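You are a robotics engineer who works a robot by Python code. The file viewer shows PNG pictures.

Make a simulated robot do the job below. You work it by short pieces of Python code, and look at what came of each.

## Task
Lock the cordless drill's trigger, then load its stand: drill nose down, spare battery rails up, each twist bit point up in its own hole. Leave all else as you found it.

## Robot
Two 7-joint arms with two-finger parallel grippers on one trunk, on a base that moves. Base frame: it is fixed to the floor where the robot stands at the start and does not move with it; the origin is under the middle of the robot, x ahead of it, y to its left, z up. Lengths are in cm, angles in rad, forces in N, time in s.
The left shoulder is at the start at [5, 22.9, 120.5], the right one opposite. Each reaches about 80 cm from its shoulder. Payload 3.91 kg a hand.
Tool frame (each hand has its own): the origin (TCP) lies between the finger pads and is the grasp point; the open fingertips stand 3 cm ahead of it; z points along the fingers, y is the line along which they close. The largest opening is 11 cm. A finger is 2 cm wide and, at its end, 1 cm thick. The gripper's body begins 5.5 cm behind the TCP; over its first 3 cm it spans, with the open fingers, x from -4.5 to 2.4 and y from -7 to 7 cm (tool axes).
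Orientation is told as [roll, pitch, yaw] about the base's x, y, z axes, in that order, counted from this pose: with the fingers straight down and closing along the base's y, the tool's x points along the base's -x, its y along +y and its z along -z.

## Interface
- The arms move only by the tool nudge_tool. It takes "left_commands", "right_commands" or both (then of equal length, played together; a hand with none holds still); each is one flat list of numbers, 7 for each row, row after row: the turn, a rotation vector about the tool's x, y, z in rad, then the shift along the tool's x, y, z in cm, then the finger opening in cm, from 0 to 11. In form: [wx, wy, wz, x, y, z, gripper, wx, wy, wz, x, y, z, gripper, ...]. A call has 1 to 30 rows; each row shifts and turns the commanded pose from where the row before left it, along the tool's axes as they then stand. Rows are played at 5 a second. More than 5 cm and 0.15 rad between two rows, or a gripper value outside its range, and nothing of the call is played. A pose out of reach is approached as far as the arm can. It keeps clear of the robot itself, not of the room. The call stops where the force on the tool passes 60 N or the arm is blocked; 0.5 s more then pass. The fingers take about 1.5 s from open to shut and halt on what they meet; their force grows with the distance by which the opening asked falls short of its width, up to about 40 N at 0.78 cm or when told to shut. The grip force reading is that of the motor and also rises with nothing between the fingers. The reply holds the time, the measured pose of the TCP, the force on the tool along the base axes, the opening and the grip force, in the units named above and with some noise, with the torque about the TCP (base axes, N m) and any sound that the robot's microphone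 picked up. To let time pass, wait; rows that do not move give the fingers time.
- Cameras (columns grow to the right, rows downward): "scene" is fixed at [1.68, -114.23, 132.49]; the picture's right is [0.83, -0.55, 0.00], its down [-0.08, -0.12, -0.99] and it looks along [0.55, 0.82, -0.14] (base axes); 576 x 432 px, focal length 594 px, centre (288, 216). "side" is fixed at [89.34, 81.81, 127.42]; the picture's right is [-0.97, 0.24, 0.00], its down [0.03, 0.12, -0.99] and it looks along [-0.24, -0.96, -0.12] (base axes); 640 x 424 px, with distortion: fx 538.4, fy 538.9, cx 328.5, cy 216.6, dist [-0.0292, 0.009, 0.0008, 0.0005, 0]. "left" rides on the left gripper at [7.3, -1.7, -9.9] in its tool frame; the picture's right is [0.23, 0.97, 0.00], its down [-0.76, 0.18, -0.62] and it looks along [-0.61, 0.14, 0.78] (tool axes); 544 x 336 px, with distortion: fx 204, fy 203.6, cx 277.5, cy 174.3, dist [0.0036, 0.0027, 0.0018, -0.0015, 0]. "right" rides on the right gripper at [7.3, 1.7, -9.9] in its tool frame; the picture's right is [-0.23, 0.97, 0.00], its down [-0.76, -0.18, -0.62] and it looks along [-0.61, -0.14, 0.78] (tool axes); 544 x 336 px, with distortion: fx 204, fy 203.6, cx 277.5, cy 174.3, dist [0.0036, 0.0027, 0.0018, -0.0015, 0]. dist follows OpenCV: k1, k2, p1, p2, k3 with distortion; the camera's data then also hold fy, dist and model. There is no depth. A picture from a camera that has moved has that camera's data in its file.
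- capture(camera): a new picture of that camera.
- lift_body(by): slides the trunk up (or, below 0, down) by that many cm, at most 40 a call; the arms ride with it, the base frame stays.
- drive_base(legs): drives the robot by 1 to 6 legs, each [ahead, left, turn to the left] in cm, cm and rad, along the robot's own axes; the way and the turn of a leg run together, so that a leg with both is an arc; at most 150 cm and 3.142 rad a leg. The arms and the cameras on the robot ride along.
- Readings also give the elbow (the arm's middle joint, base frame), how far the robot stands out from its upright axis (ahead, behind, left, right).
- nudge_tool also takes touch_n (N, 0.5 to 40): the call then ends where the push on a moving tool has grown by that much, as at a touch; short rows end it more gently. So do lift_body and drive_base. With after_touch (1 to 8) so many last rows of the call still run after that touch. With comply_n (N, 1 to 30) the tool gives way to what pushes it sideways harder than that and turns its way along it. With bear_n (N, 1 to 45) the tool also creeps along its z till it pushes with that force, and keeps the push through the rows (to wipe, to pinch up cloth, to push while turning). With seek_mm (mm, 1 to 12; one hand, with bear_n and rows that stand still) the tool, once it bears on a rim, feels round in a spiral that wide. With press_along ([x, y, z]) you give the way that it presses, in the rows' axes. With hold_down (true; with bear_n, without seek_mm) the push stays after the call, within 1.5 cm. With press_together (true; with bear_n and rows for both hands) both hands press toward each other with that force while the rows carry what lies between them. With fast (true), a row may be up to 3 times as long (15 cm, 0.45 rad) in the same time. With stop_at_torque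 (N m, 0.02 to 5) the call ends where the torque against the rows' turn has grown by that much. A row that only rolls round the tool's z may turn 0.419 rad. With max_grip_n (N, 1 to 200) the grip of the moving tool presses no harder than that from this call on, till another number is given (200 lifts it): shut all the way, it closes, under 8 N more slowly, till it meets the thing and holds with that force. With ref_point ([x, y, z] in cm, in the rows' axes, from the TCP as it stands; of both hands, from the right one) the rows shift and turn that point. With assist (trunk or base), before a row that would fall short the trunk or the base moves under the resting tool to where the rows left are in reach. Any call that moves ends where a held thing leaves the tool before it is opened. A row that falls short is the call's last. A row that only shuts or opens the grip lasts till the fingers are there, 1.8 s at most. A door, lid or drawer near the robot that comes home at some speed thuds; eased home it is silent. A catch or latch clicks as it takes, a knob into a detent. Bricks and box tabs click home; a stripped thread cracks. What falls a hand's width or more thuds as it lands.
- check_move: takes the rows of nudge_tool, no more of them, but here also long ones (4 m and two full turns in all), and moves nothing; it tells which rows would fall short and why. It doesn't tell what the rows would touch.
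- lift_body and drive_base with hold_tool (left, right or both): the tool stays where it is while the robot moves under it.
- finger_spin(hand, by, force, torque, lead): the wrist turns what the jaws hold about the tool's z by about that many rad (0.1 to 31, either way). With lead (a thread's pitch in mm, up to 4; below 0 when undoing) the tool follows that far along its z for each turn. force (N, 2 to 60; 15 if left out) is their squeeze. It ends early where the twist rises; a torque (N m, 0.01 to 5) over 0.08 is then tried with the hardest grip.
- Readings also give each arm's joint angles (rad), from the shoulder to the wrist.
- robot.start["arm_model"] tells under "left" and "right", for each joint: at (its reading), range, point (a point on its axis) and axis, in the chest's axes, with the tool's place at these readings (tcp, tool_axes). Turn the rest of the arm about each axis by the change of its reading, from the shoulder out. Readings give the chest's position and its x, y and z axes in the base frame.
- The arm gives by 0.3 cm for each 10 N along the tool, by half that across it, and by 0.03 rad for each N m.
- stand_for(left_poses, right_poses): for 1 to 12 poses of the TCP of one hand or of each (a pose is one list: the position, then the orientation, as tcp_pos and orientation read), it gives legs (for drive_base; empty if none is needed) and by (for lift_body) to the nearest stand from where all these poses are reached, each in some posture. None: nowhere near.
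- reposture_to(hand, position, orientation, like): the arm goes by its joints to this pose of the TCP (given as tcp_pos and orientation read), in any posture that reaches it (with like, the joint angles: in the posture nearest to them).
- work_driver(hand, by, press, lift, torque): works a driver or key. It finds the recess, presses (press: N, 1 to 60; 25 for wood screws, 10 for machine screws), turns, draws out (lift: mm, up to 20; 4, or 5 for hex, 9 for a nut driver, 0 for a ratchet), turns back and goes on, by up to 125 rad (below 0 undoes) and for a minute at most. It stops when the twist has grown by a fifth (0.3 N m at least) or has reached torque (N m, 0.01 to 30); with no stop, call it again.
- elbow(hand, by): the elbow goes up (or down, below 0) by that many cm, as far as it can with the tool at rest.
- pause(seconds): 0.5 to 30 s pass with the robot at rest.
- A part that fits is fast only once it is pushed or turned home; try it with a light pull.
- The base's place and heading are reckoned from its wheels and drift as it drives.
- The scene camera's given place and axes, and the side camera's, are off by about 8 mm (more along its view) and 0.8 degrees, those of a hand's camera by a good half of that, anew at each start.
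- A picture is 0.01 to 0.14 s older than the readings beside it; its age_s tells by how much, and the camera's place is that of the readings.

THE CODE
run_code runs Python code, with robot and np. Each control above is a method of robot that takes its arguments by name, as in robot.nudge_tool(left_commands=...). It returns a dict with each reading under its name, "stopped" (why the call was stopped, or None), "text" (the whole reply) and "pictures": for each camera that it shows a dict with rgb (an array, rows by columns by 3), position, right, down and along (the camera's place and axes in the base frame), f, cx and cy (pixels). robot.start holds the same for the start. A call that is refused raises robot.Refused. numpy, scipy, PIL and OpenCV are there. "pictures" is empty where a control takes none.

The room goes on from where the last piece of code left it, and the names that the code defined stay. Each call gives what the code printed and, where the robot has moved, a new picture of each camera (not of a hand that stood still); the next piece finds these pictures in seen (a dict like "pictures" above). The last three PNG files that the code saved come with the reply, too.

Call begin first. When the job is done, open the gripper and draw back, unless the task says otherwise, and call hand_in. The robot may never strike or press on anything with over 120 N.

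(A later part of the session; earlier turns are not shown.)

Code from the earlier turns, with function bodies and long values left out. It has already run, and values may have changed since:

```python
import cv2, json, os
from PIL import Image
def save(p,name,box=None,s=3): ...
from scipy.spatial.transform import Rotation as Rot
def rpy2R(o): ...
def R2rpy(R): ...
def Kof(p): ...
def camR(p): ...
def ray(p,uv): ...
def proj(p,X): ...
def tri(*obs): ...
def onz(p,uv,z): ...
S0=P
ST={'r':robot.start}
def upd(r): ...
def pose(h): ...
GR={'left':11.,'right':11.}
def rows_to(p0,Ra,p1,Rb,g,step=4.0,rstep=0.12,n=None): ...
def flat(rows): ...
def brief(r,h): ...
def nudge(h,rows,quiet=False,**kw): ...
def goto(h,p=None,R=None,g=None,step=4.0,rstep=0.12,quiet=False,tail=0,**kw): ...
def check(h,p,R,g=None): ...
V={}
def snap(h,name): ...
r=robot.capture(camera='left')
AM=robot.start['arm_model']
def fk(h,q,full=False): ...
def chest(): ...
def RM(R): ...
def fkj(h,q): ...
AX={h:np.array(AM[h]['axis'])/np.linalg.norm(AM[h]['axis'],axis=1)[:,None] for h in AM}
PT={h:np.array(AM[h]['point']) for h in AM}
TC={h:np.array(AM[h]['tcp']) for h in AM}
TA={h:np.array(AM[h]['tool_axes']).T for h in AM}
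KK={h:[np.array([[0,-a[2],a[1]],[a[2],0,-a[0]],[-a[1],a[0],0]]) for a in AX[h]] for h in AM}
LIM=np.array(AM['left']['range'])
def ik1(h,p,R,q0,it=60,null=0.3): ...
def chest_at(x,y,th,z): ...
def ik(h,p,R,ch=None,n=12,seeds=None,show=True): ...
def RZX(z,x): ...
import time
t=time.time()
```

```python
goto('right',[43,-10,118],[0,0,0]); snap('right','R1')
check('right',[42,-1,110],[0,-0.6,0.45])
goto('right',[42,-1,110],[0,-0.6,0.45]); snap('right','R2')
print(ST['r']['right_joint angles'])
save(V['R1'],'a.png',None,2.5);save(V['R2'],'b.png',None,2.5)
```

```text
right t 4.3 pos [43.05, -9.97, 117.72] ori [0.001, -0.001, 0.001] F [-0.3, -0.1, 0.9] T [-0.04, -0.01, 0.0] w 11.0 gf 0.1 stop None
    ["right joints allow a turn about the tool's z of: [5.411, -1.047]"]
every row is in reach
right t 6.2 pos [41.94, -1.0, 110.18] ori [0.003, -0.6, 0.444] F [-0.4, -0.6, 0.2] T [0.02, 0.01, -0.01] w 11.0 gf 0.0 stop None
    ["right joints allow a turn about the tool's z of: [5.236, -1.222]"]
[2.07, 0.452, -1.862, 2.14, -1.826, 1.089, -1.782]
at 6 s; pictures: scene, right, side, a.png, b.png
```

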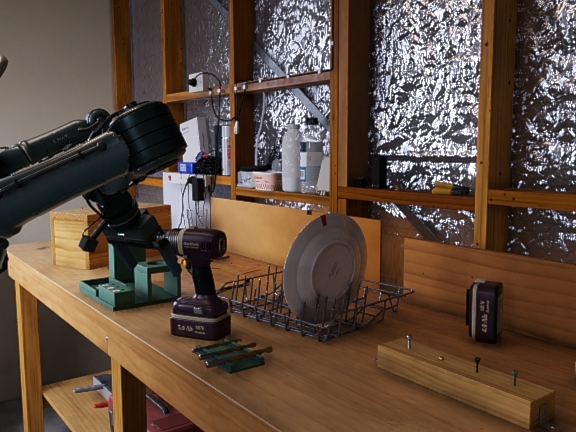

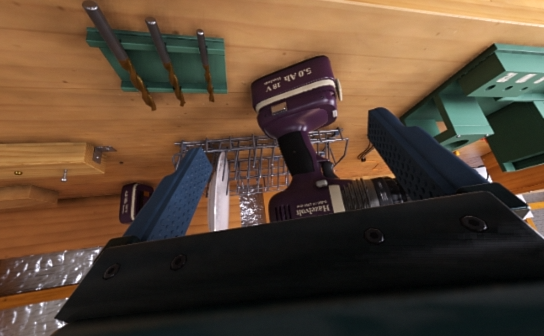

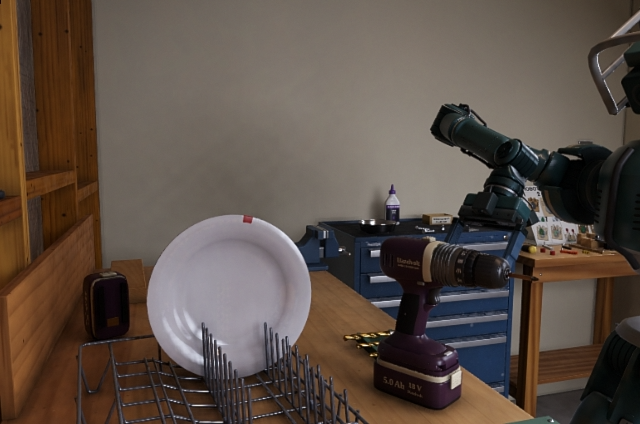

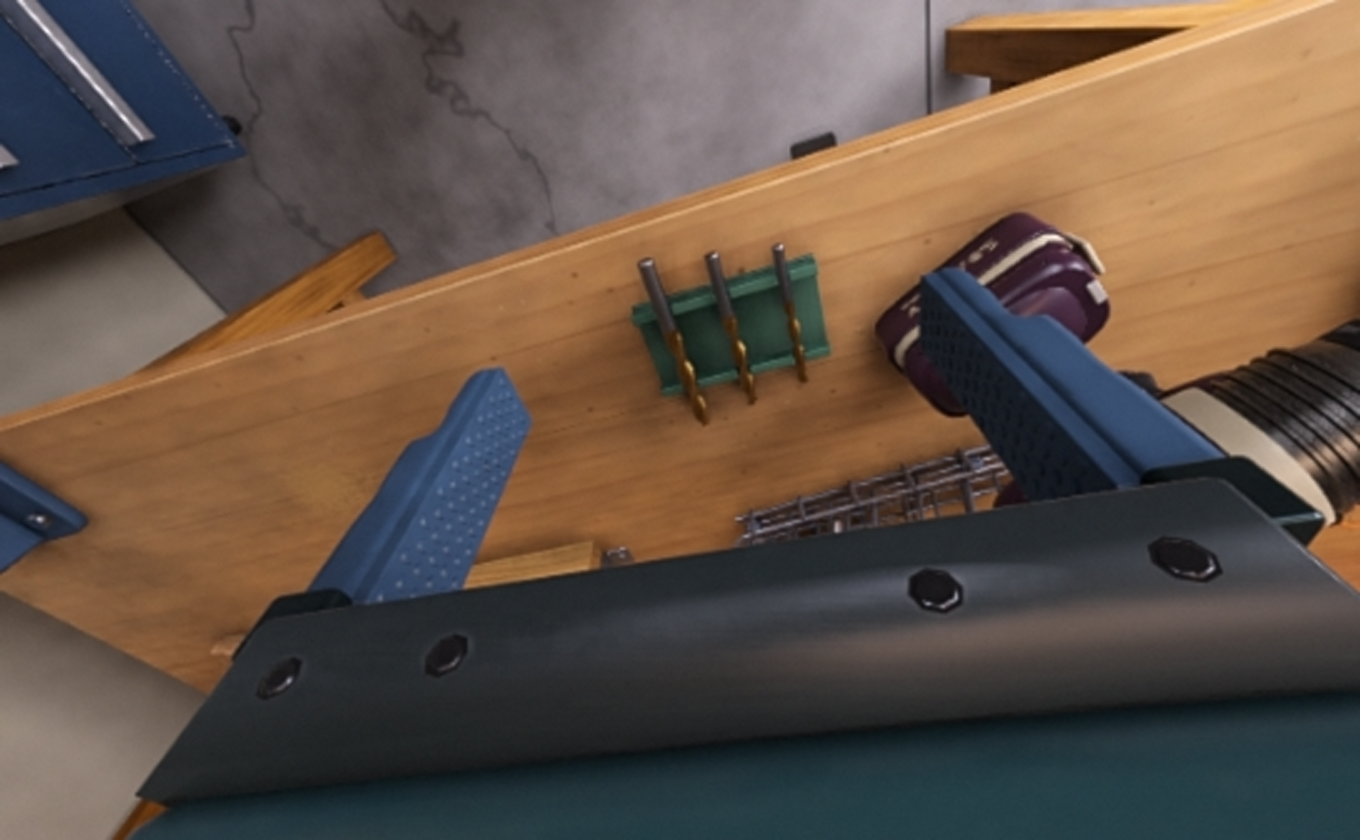

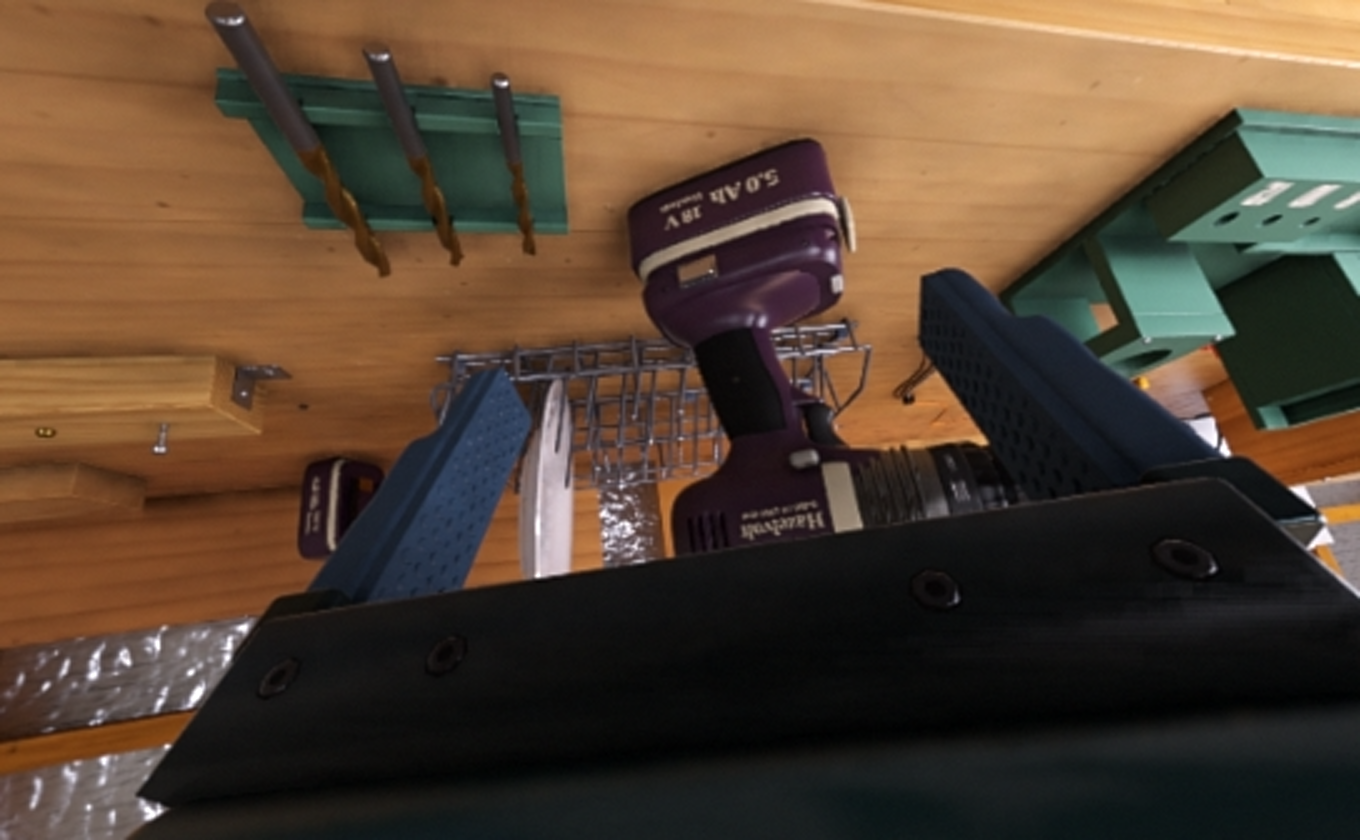

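```python
def zoom(p,name,box=None,s=4,rot=0,gam=1.0,marks=None,grid=True):
    im=p['rgb'];H,W=im.shape[:2];box=box or (0,0,W,H)
    box=(max(0,int(box[0])),max(0,int(box[1])),min(W,int(box[2])),min(H,int(box[3])))
    im=im[box[1]:box[3],box[0]:box[2]]
    im=cv2.resize(np.ascontiguousarray(im),None,fx=s,fy=s,interpolation=cv2.INTER_LANCZOS4)
    im=(255*(im/255.)**gam).astype(np.uint8)
    tf=lambda u,v:(int(round((u-box[0]+.5)*s-.5)),int(round((v-box[1]+.5)*s-.5)))
    if marks is not None:
        for m in np.atleast_2d(marks):
            if np.all(np.abs(m)<1e4): cv2.drawMarker(im,tf(*m),(0,255,255),cv2.MARKER_CROSS,9,1)
    if grid and not rot:
        st=10 if s>=5 else 20 if s>=3 else 50
        for u in range((box[0]//st+1)*st,box[2],st):
            x=tf(u,0)[0];cv2.line(im,(x,0),(x,8),(255,255,0),1);cv2.putText(im,str(u),(x-12,20),0,0.38,(255,255,0),1)
        for v in range((box[1]//st+1)*st,box[3],st):
            y=tf(0,v)[1];cv2.line(im,(0,y),(8,y),(255,255,0),1);cv2.putText(im,str(v),(10,y+4),0,0.38,(255,255,0),1)
    if rot: im=np.rot90(im,rot)
    if name: Image.fromarray(np.ascontiguousarray(im)).save(name)
    return im
goto('right',[46,4,110],[0,-1.0,0.45]); snap('right','R3')
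print(ST['r']['right_joint angles'])
zoom(V['R3'],'a.png',(180,20,440,240),5,gam=0.6)
zoom(V['R2'],'b.png',(220,40,420,240),5,gam=0.6)
zoom(snap('side','side1'),'c.png',(390,260,470,330),12,gam=0.6)
```

```text
right t 7.5 pos [45.67, 4.15, 109.98] ori [-0.013, -1.0, 0.461] F [-0.4, 0.1, -0.3] T [-0.02, -0.02, 0.01] w 11.0 gf 0.0 stop None
    ["right joints allow a turn about the tool's z of: [5.236, -2.793]"]
[1.939, 0.325, -1.913, 2.128, -2.47, 1.121, -1.419]
at 8 s; pictures: scene, right, side, a.png, b.png, c.png
```

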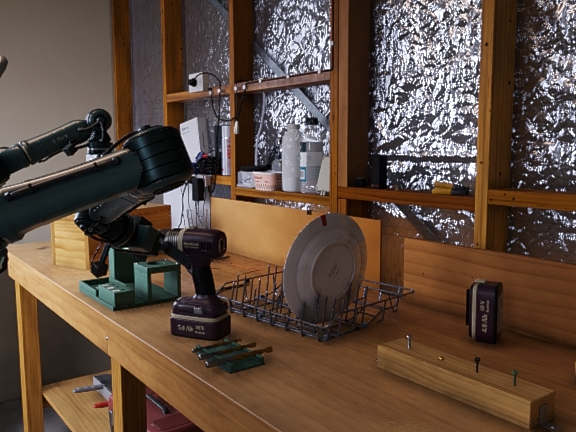

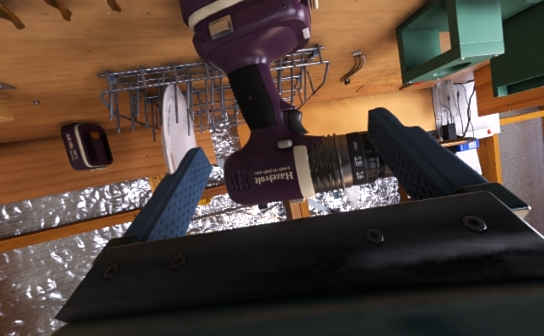

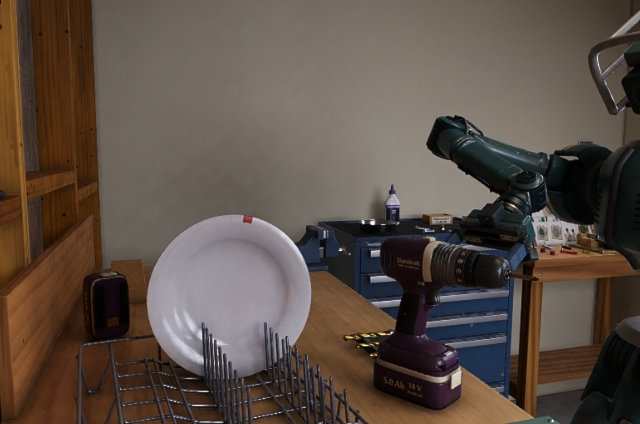

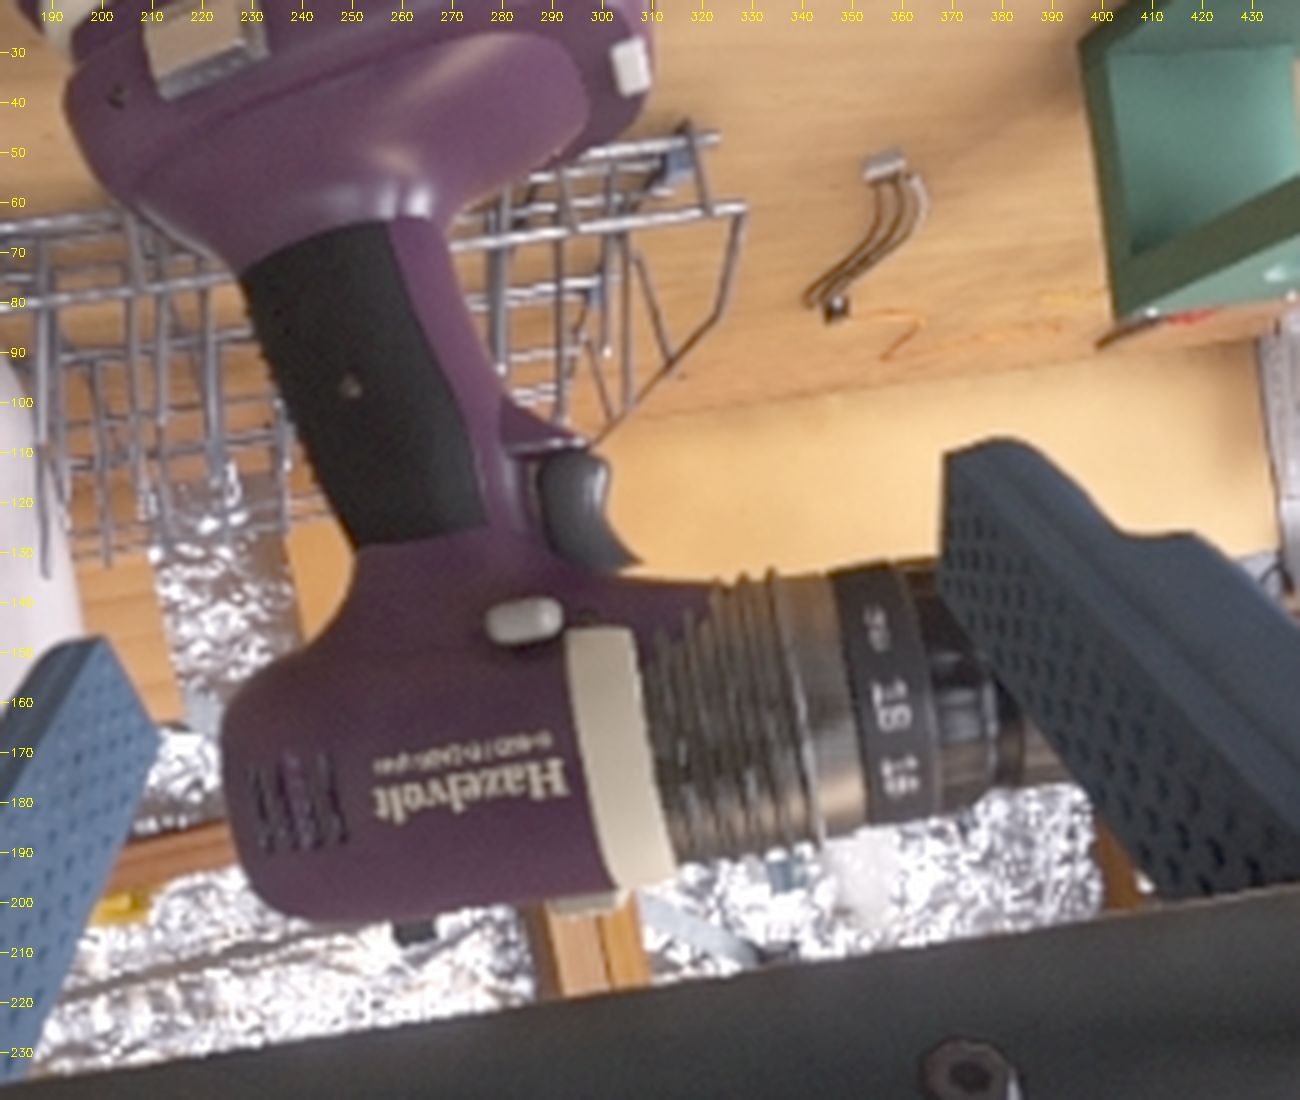

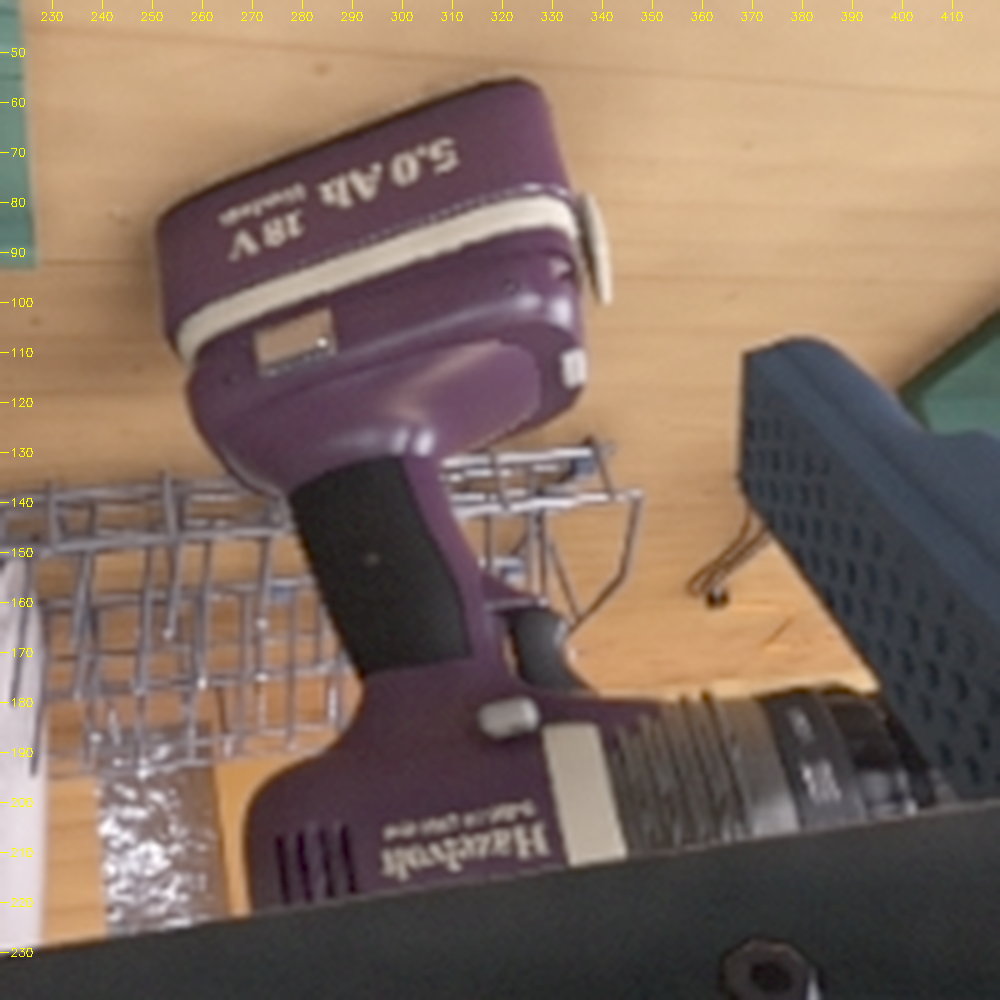

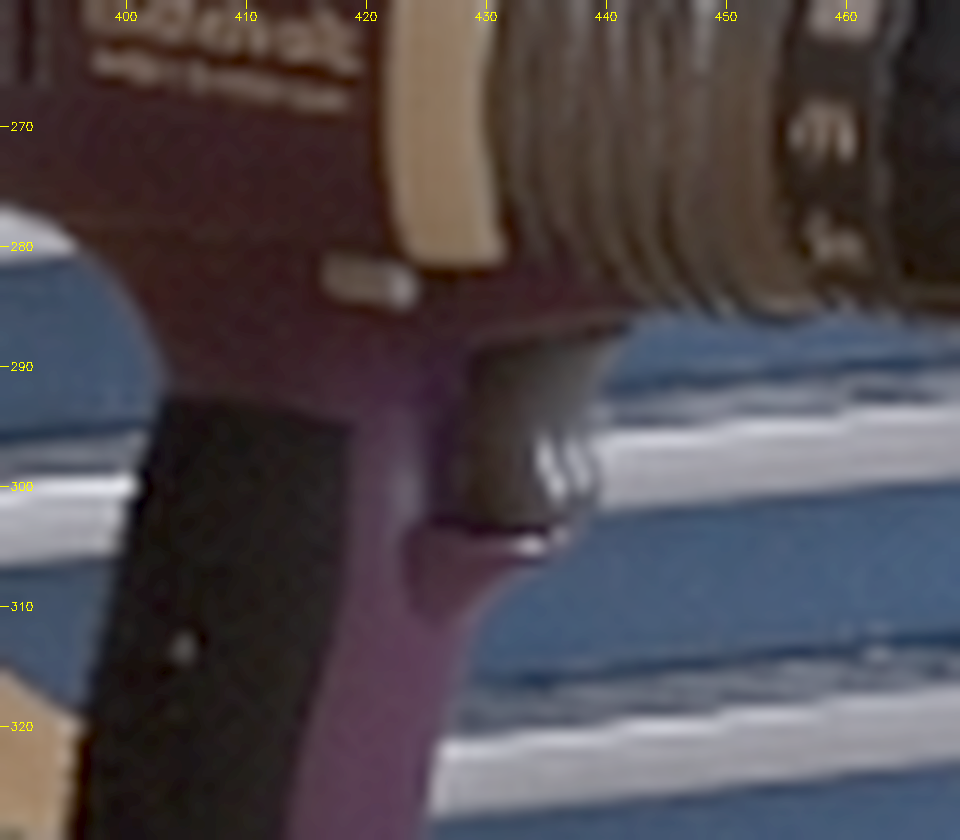

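```python
def snap(h,name,wait=True):
    if wait and h in('left','right'): upd(robot.pause(seconds=0.5))
    r=robot.capture(camera=h); p=dict(r['pictures'][h])
    if h in('left','right'):
        p['tp'],p['tR']=pose(h)
    p['hand']=h
    p['base']=ST['r']['robot x, y, heading']
    V[name]=p; return p
snap('right','R3');brief(ST['r'],'right')
print('btn',tri((V['R2'],(321,183)),(V['R3'],(284.5,143.5))))
print('screw',tri((V['R2'],(294,151)),(V['R3'],(249.5,97))))
print('bit tip',tri((V['L0'],(297,184.5)),(V['L1'],(380/2.5,316/2.5))))
print('chuck',tri((V['L0'],(268,191)),(V['L1'],(303/2.5,344/2.5))))
print('plate top',tri((S0['side'],(247,216)),(S0['scene'],(324,215))))
goto('right',[44,-8,111],[0,-0.9,0.8]); snap('right','R4')
check('right',[56,-12,110],[0,-0.9,1.6])
check('right',[63,-10,110],[0,-0.9,2.0])
```

```text
right t 8.2 pos [45.65, 4.1, 109.99] ori [-0.013, -1.0, 0.461] F [0.1, -0.4, -0.4] T [0.01, -0.01, 0.02] w 11.0 gf 0.0 stop None
btn (array([ 53.24,   7.94, 107.94]), [[-0.5, -0.2], [0.6, 0.3]])
screw (array([ 54.87,   5.73, 102.62]), [[-0.5, -0.5], [0.8, 0.7]])
bit tip (array([ 46.79,  22.34, 110.81]), [[0.5, -1.2], [-0.6, 1.5]])
chuck (array([ 48.87,  18.91, 110.82]), [[0.2, -0.6], [-0.3, 0.7]])
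plate top (array([ 80.02, -11.58, 115.16]), [[3.3, 6.9], [2.5, -5.5]])
right t 9.6 pos [44.27, -8.27, 111.04] ori [0.006, -0.899, 0.799] F [-0.7, 1.1, -0.1] T [0.01, -0.02, 0.03] w 11.0 gf 0.1 stop None
    ["right joints allow a turn about the tool's z of: [5.585, -1.396]"]
right hand would fall short: row 2, 3, 4 (row 2: joint 7 at its end (1 is at the shoulder); short by 3.1 cm and 0.192 rad; another posture of the arm reaches the last pose; with assist the robot looks for a place from which the rows are in reach)
right hand would fall short: row 1, 2, 3, 4, 5 (row 1: joint 7 at its end (1 is at the shoulder); short by 0.5 cm and 0.035 rad; no clear posture reaches the last pose from here; it does with the base 10.0 cm ahead and 0.0 to the left; it does with the tool turned by [0.14, -0.297, -0.419] rad about the base axes; with assist the robot looks for a place from which the rows are in reach)
at 10 s; pictures: scene, right, side
```

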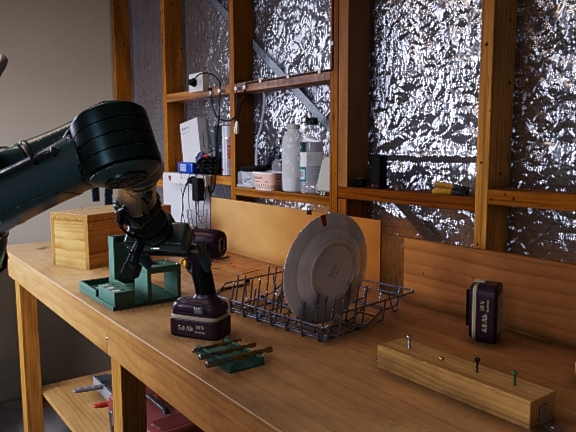

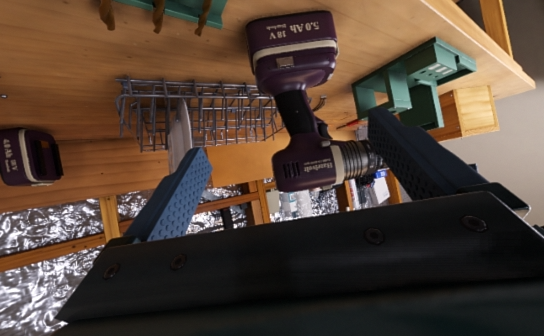

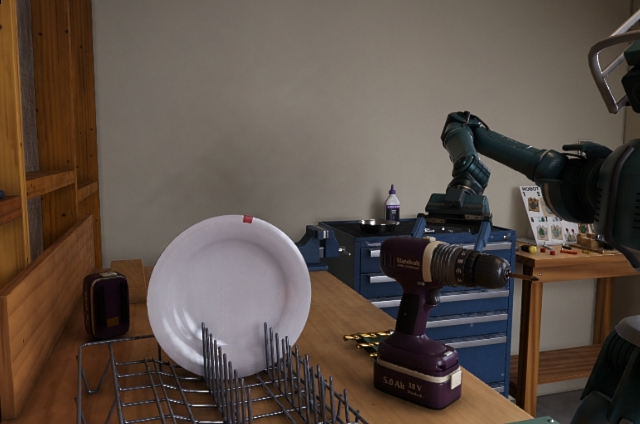

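```python
print('batt',tri((V['R2'],(135,203)),(V['R3'],(86,146)),(V['R4'],(28,157))))
zoom(V['R4'],'a.png',(240,60,400,200),7,gam=0.6)
zoom(V['R3'],'b.png',(40,100,140,190),8,gam=0.6)
for pit in(-0.7,-1.0):
    print(pit);ik('left',[42,32,112],[0,pit,-1.04])
print(ST['r']['left_joint angles'])
check('left',[42,32,112],[0,-0.9,-1.04])
```

```text
batt (array([106.25, -30.63,  96.41]), [[0.2, -0.1], [0.0, 0.4], [-0.4, -0.4]])
-0.7
  q [-0.06  2.02 -0.05  1.98 -0.59  0.81  2.14] m 0.54 elbow [  8.  51. 134.] wrist [ 36.  43. 127.]
  q [ 0.49  1.38 -0.18  1.98  1.91 -1.33 -0.55] m 0.54 elbow [ 10.  53. 116.] wrist [ 36.  43. 127.]
  q [ 0.79  1.49 -0.55  1.98 -1.15  1.22  2.54] m 0.46 elbow [  9.  54. 119.] wrist [ 36.  43. 127.]
  q [ 2.38 -0.2   2.21  1.98 -1.78 -1.52 -2.49] m 0.20 elbow [ 27.  18. 142.] wrist [ 36.  43. 127.]
-1.0
  q [ 1.33  1.64 -1.28  1.98 -0.77  0.89  2.17] m 0.53 elbow [  5.  54. 121.] wrist [ 34.  46. 122.]
  q [ 0.03  2.02 -0.31  1.98 -0.08  0.7   1.61] m 0.53 elbow [  7.  51. 133.] wrist [ 34.  46. 122.]
  q [-0.32  1.41  0.48  1.98 -0.96  1.02  2.31] m 0.53 elbow [  6.  54. 116.] wrist [ 34.  46. 122.]
  q [ 0.07  1.14  0.31  1.98  1.93 -1.29 -0.68] m 0.53 elbow [  8.  51. 108.] wrist [ 34.  46. 122.]
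  q [ 2.38 -0.01  2.28  1.98 -1.7  -1.63 -2.62] m 0.29 elbow [ 27.  24. 142.] wrist [ 34.  46. 122.]
  q [-0.2   2.4  -0.4   1.98 -2.52 -0.82 -2.13] m 0.16 elbow [ 11.  44. 142.] wrist [ 34.  46. 122.]
[1.941, 1.103, -1.499, 1.218, -1.55, 2.005, -3.012]
left hand would fall short: row 1, 2, 3, 4, 5, 6 (row 1: joint 6, 7 at its end (1 is at the shoulder); short by 1.4 cm and 0.122 rad; another posture of the arm reaches the last pose; with assist the robot looks for a place from which the rows are in reach)
at 10 s; pictures: scene, side, a.png, b.png
```

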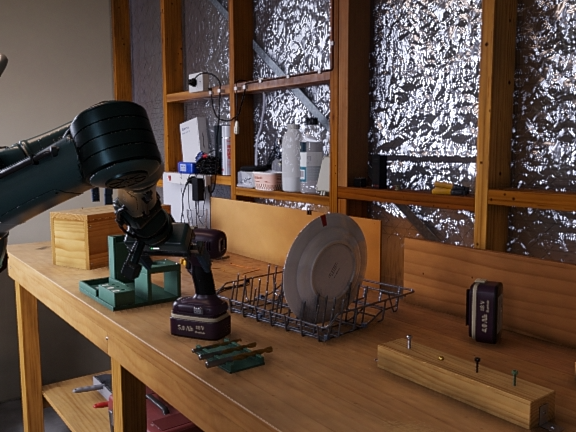

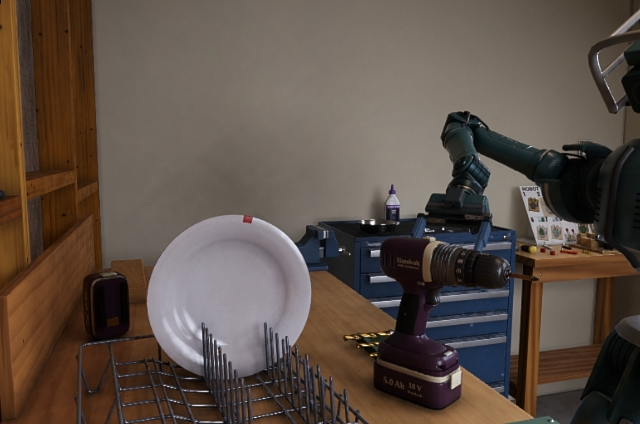

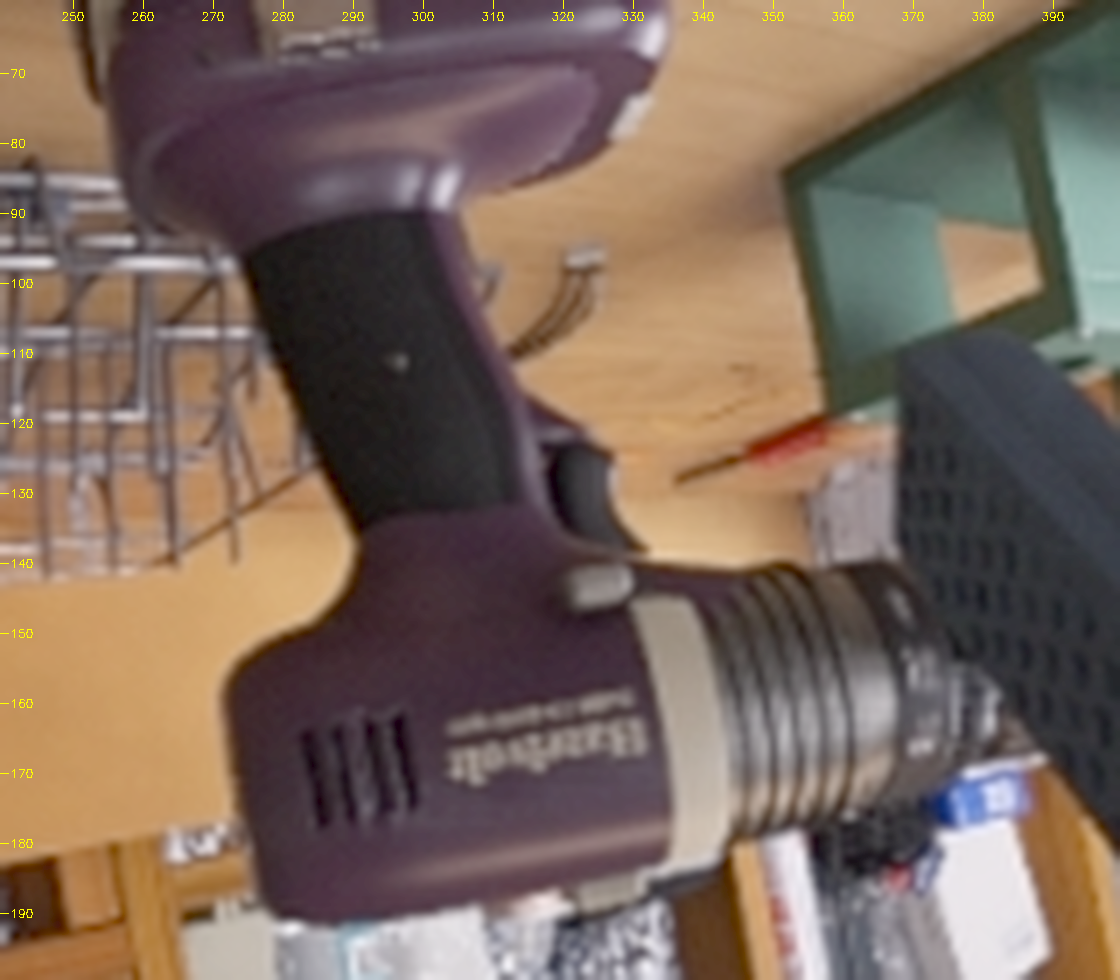

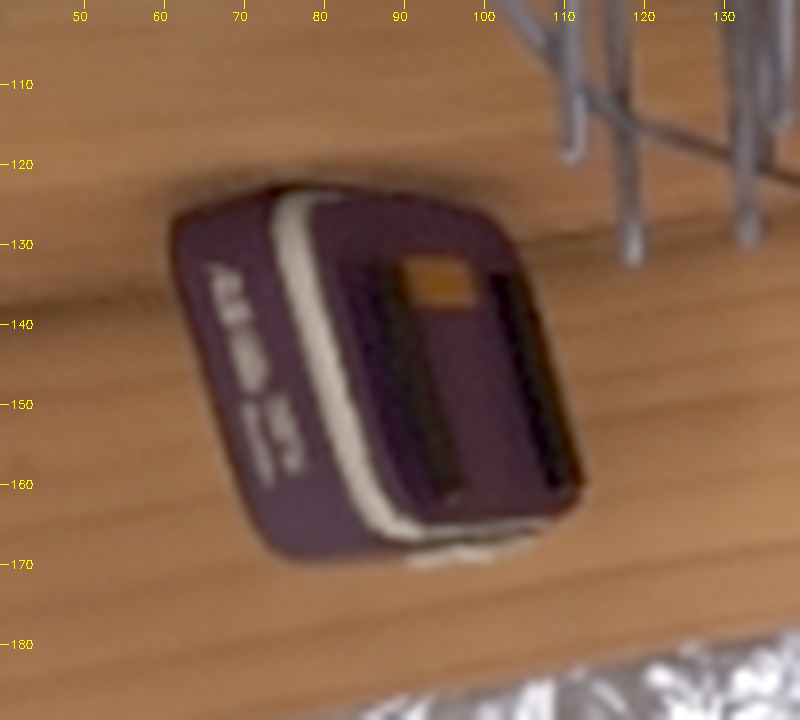

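```python
def repost(h,p,R,like=None):
    R=RM(R);kw={} if like is None else {'like':[float(x) for x in like]}
    r=upd(robot.reposture_to(hand=h,position=[float(x) for x in p],orientation=[float(x) for x in R2rpy(R)],**kw));brief(r,h);print('   q',r[h+'_joint angles']);return r
goto('right',[40,-18,116],[0,-0.6,0.5]);snap('right','R5')
goto('left',[40,44,124],[0,-0.1,0]);snap('left','L3')
repost('left',[38,42,122],[0,-0.7,-0.9],[0.6,1.3,-0.2,2.0,1.9,-1.3,-0.55]);snap('left','L4')
```

```text
right t 11.7 pos [40.15, -17.51, 115.79] ori [0.006, -0.604, 0.506] F [0.5, 1.0, 0.4] T [0.04, 0.02, 0.0] w 11.0 gf 0.1 stop None
    ["right joints allow a turn about the tool's z of: [5.411, -0.524]"]
left t 13.6 pos [40.05, 43.97, 123.75] ori [0.004, -0.103, 0.001] F [0.2, -0.1, -0.1] T [-0.02, -0.02, -0.01] w 10.98 gf 0.0 stop None
    ["left joints allow a turn about the tool's z of: [0.175, -5.76]"]
left t 20.2 pos [38.09, 42.0, 121.95] ori [0.0, -0.699, -0.9] F [0.6, -0.5, -0.2] T [0.01, -0.01, 0.0] w 10.98 gf 0.0 stop None
   q [0.955, 1.723, -0.524, 1.784, 2.224, -1.44, -0.688]
at 21 s; pictures: scene, right, left, side
```

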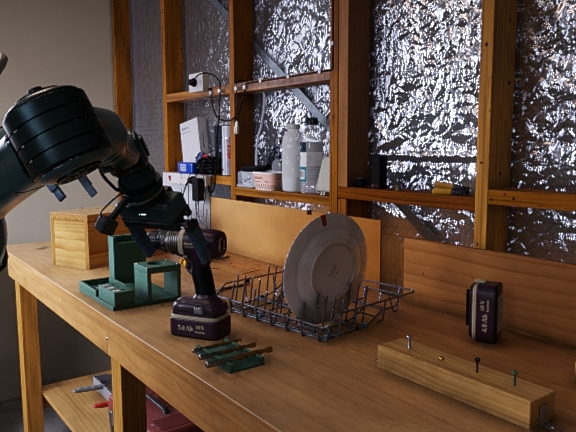

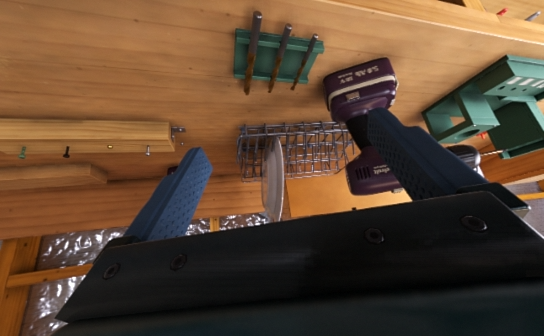

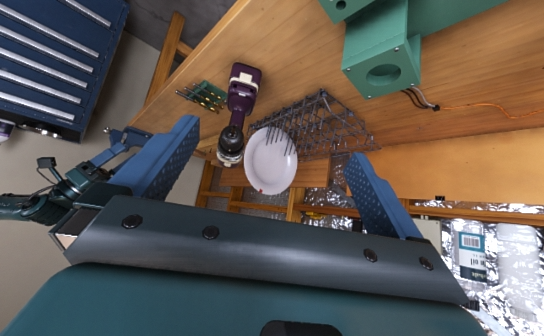

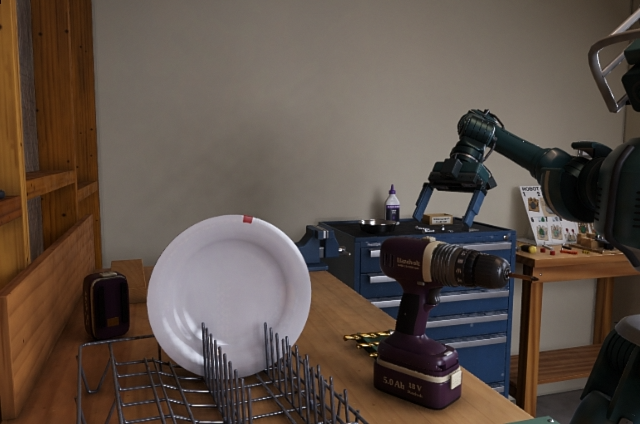

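```python
views=[([44,45,115],[0,-0.3,-0.5]),([46,48,113],[0,0,0]),([48,43,114],[0,0.0,0.5]),([44,42,114],[0,-0.3,0.7]),([42,50,112],[0,-0.5,0.0]),([50,52,114],[0,0.1,-0.6])]
for i,(p,o) in enumerate(views):
    r=goto('left',p,o,quiet=True);snap('left','LC%d'%i);print(pose('left')[0],ST['r']['left_orientation'],ST['r']['left_joint angles'])
    if r['stopped']:break
def mosaic(names,name,cols=2,s=1.3,gam=0.9):
    ims=[zoom(V[n],None,None,s,gam=gam) for n in names]
    while len(ims)%cols:ims.append(ims[0]*0)
    Image.fromarray(np.vstack([np.hstack(ims[i:i+cols]) for i in range(0,len(ims),cols)])).save(name)
mosaic(['LC%d'%i for i in range(6)],'a.png')
```

```text
[ 43.99  44.95 115.14] [-0.005, -0.301, -0.498] [1.035, 1.281, -0.469, 1.66, 1.531, -1.868, -0.206]
[ 45.98  48.01 112.93] [0.006, -0.004, 0.001] [1.429, 1.164, -0.977, 1.393, 1.414, -2.012, 0.176]
[ 47.99  43.02 113.95] [0.001, 0.007, 0.495] [1.51, 1.072, -1.07, 1.403, 1.466, -2.012, 0.799]
[ 44.01  42.06 114.02] [-0.003, -0.305, 0.706] [1.463, 1.288, -1.075, 1.868, 1.356, -1.852, 1.196]
[ 42.03  50.12 112.2 ] [-0.001, -0.5, 0.004] [1.328, 1.679, -1.096, 1.862, 1.566, -1.293, 0.206]
[ 49.99  51.93 113.91] [-0.003, 0.104, -0.605] [1.616, 0.993, -1.19, 0.997, 1.288, -2.019, -0.661]
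at 34 s; pictures: scene, left, side, a.png
```

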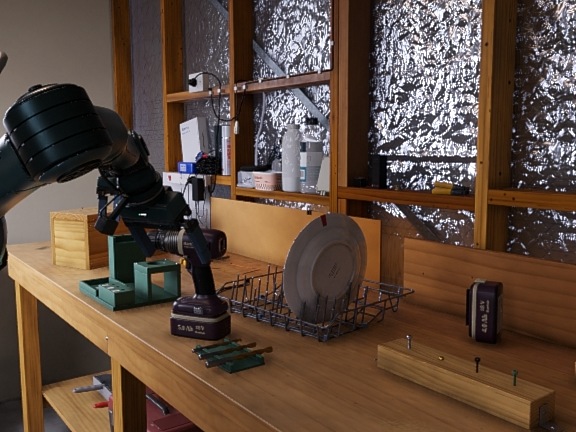

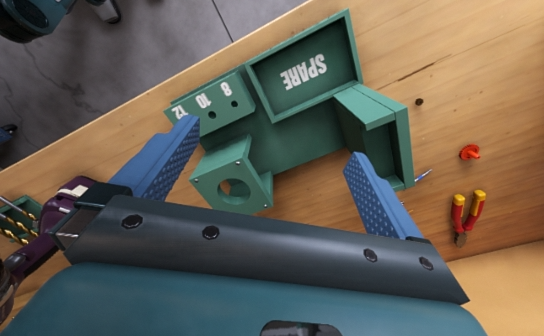

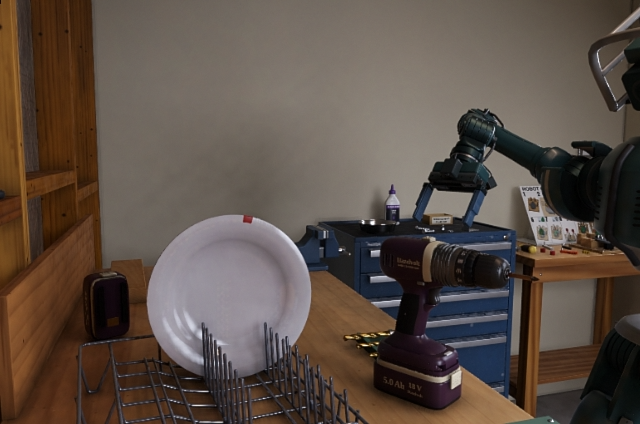

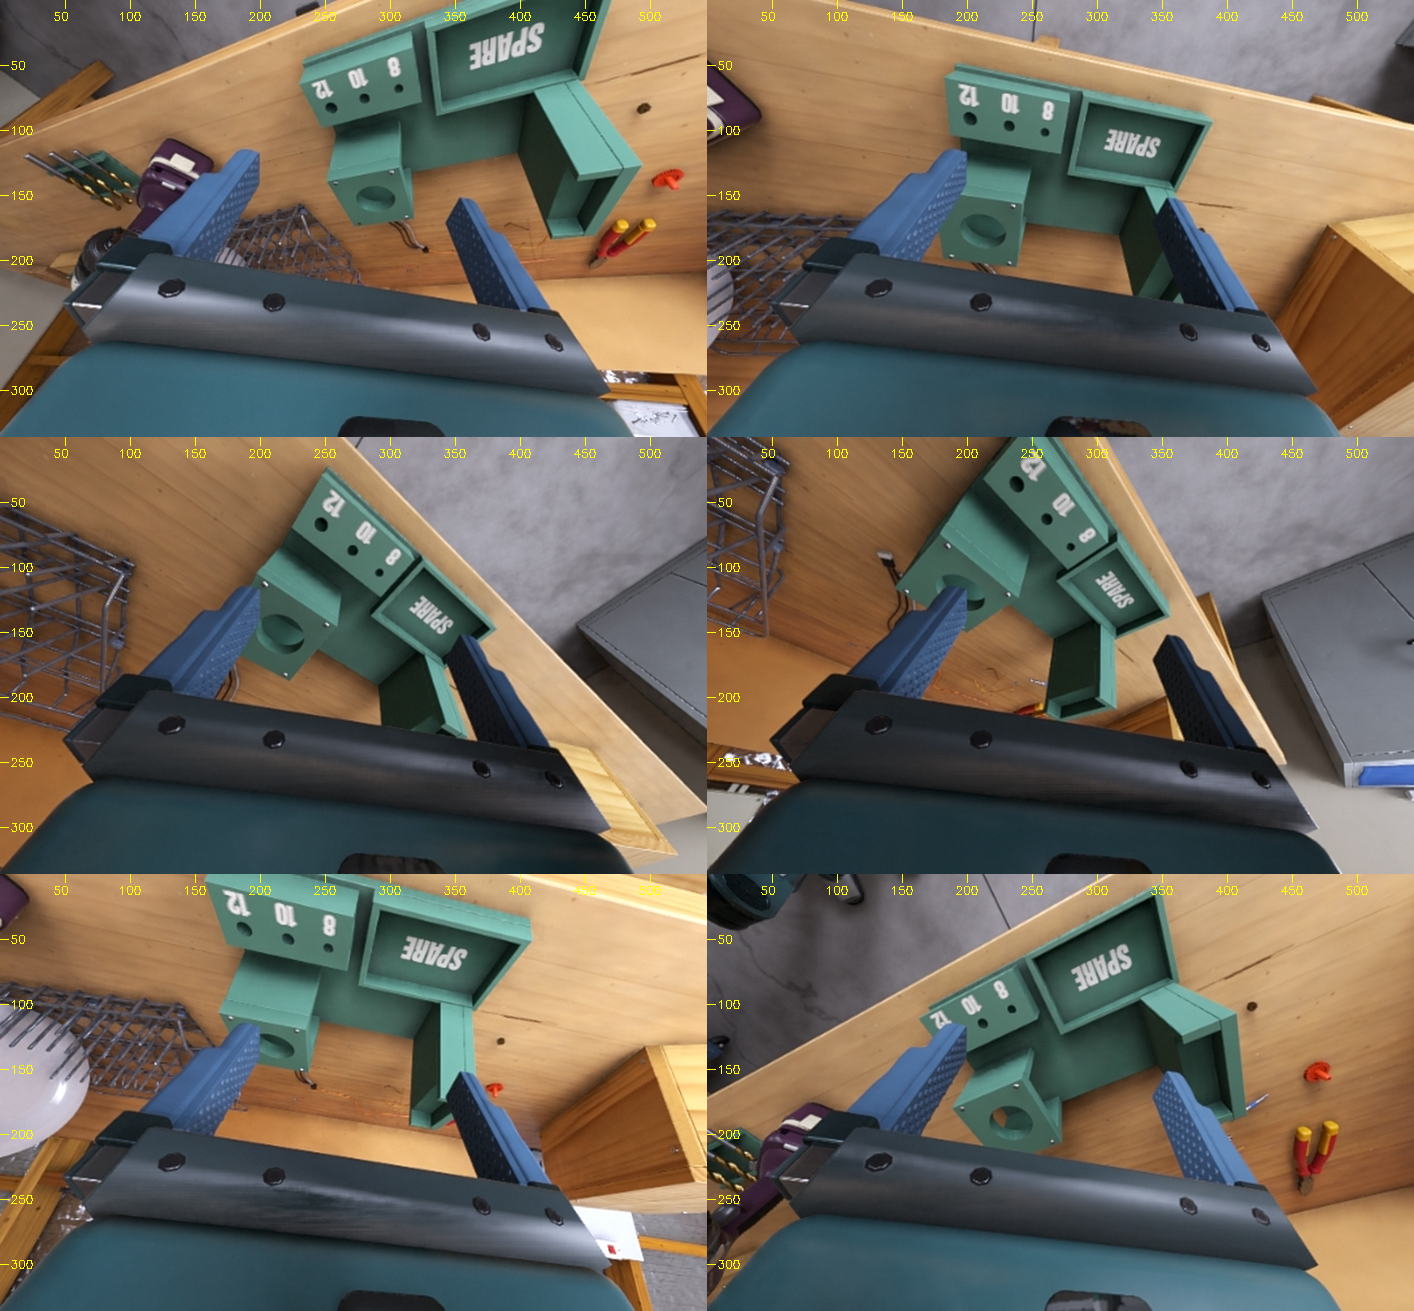

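```python
def gmask(h):
    m=np.full((336,544),255,np.uint8)
    if h=='left': poly=[(0,336),(0,300),(45,232),(70,195),(90,175),(150,128),(180,108),(205,110),(205,150),(178,200),(360,222),(338,170),(350,148),(372,150),(430,232),(476,298),(500,336)]
    else: poly=[(45,336),(50,315),(100,235),(125,225),(165,165),(190,142),(208,142),(217,168),(195,232),(402,195),(363,140),(363,104),(390,102),(490,176),(535,200),(544,230),(544,336)]
    cv2.fillPoly(m,[np.array(poly,np.int32)],0);return m
sift=cv2.SIFT_create(contrastThreshold=0.012)
def feats(p):
    if 'kp' not in p:
        g=cv2.cvtColor(p['rgb'],cv2.COLOR_RGB2GRAY);g=(255*(g/255.)**0.7).astype(np.uint8)
        m=gmask(p['hand']) if p['hand'] in('left','right') else None
        k,d=sift.detectAndCompute(g,m)
        p['kp']=np.array([x.pt for x in k])-0.25;d=np.sqrt(d/d.sum(1,keepdims=True));p['ds']=d.astype(np.float32)
        n=cv2.undistortPoints(p['kp'][:,None],Kof(p),np.array(p.get('dist',np.zeros(5)),float))[:,0];p['kn']=np.c_[n,np.ones(len(n))]
    return p
def match(a,b,thr=5):
    feats(a);feats(b)
    ms=cv2.BFMatcher().knnMatch(a['ds'],b['ds'],k=2);out=[]
    t=np.array(b['position'])-a['position'];t/=np.linalg.norm(t)
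    for m,n in ms:
        if m.distance<0.8*n.distance:
            va=camR(a).T@a['kn'][m.queryIdx];vb=camR(b).T@b['kn'][m.trainIdx]
            nn=np.cross(t,va);nn/=np.linalg.norm(nn)
            if abs(nn@vb)/np.linalg.norm(vb)*204<thr: out.append((m.queryIdx,m.trainIdx))
    return out
def tracks(names):
    par={}
    def f(x):
        while par.setdefault(x,x)!=x:x=par[x]
        return x
    for i,a in enumerate(names):
        for b in names[i+1:]:
            for u,v in match(V[a],V[b]): par[f((a,tuple(V[a]['kp'][u])))]=f((b,tuple(V[b]['kp'][v])))
    T={}
    for k in list(par):T.setdefault(f(k),[]).append(k)
    out=[]
    for t in T.values():
        if len(t)>=3 and len({n for n,_ in t})==len(t):
            X,e=tri(*[(V[n],uv) for n,uv in t])
            if np.abs(e).max()<4 and all((X-V[n]['position'])@V[n]['along']>8 for n,_ in t) and np.linalg.norm(X)<300: out.append((X,t))
    return out
def blob(p,X,rad,dark=True):
    uv=proj(p,X);d=(np.array(X)-p['position'])@p['along'];r=rad*204/d
    if not(8<uv[0]<536 and 8<uv[1]<328):return None
    if gmask(p['hand'])[int(uv[1]),int(uv[0])]==0:return None
    g=p['rgb'].astype(float)[...,1];c=uv.copy();yy,xx=np.mgrid[:336,:544]
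    for it in range(4):
        dd=np.hypot(xx-c[0],yy-c[1]);m=dd<r*1.4+1.5;ring=(dd>=r*1.4+1.5)&(dd<r*1.4+3.5)
        bg=np.median(g[ring]);lo=np.percentile(g[m],8)
        w=np.clip((bg-g)/(bg-lo),0,1);w=np.clip((w-0.25)/0.4,0,1)*m;c=np.array([(w*xx).sum(),(w*yy).sum()])/w.sum()
    return c
names=[n for n in V if V[n].get('hand') in('left','right')]
T=tracks(names);print(len(T),{n:sum(any(k==n for k,_ in t) for _,t in T) for n in names})
H0=[([49.04,38.78,94.57],.65),([48.8,42.7,94.72],.55),([48.6,46.41,94.81],.45)]
HT=[]
for X,r in H0:
    t=[(n,blob(V[n],X,r)) for n in ['L1','L2','L3']+['LC%d'%i for i in range(6)]];t=[(n,u) for n,u in t if u is not None]
    X,e=tri(*[(V[n],u) for n,u in t]);print(X,e);HT.append((X,t))
```

```text
229 {'L0': 62, 'R0': 34, 'L1': 92, 'L2': 87, 'R1': 32, 'R2': 38, 'R3': 15, 'R4': 34, 'R5': 28, 'L3': 95, 'L4': 22, 'LC0': 79, 'LC1': 85, 'LC2': 47, 'LC3': 58, 'LC4': 67, 'LC5': 47}
[48.96 38.66 94.75] [[0.2, -0.1], [-1.0, 0.7], [0.5, 0.0], [-0.1, -0.4], [0.4, 0.8], [0.8, -0.5], [-0.4, -0.5], [-0.2, -0.2]]
[48.69 42.56 94.96] [[0.5, -0.3], [-1.0, 0.5], [0.3, -0.1], [-0.3, -0.3], [0.1, 0.4], [1.0, -0.4], [-0.1, -0.1], [-0.5, -0.2], [0.9, 0.9]]
[48.51 46.24 94.95] [[0.4, -0.2], [-1.2, 0.3], [0.5, -0.1], [-0.4, -0.3], [0.1, 0.4], [0.9, -0.4], [-0.1, -0.1], [-0.4, -0.3], [0.8, 0.8]]
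at 34 s; pictures: none, as the robot has not moved
```

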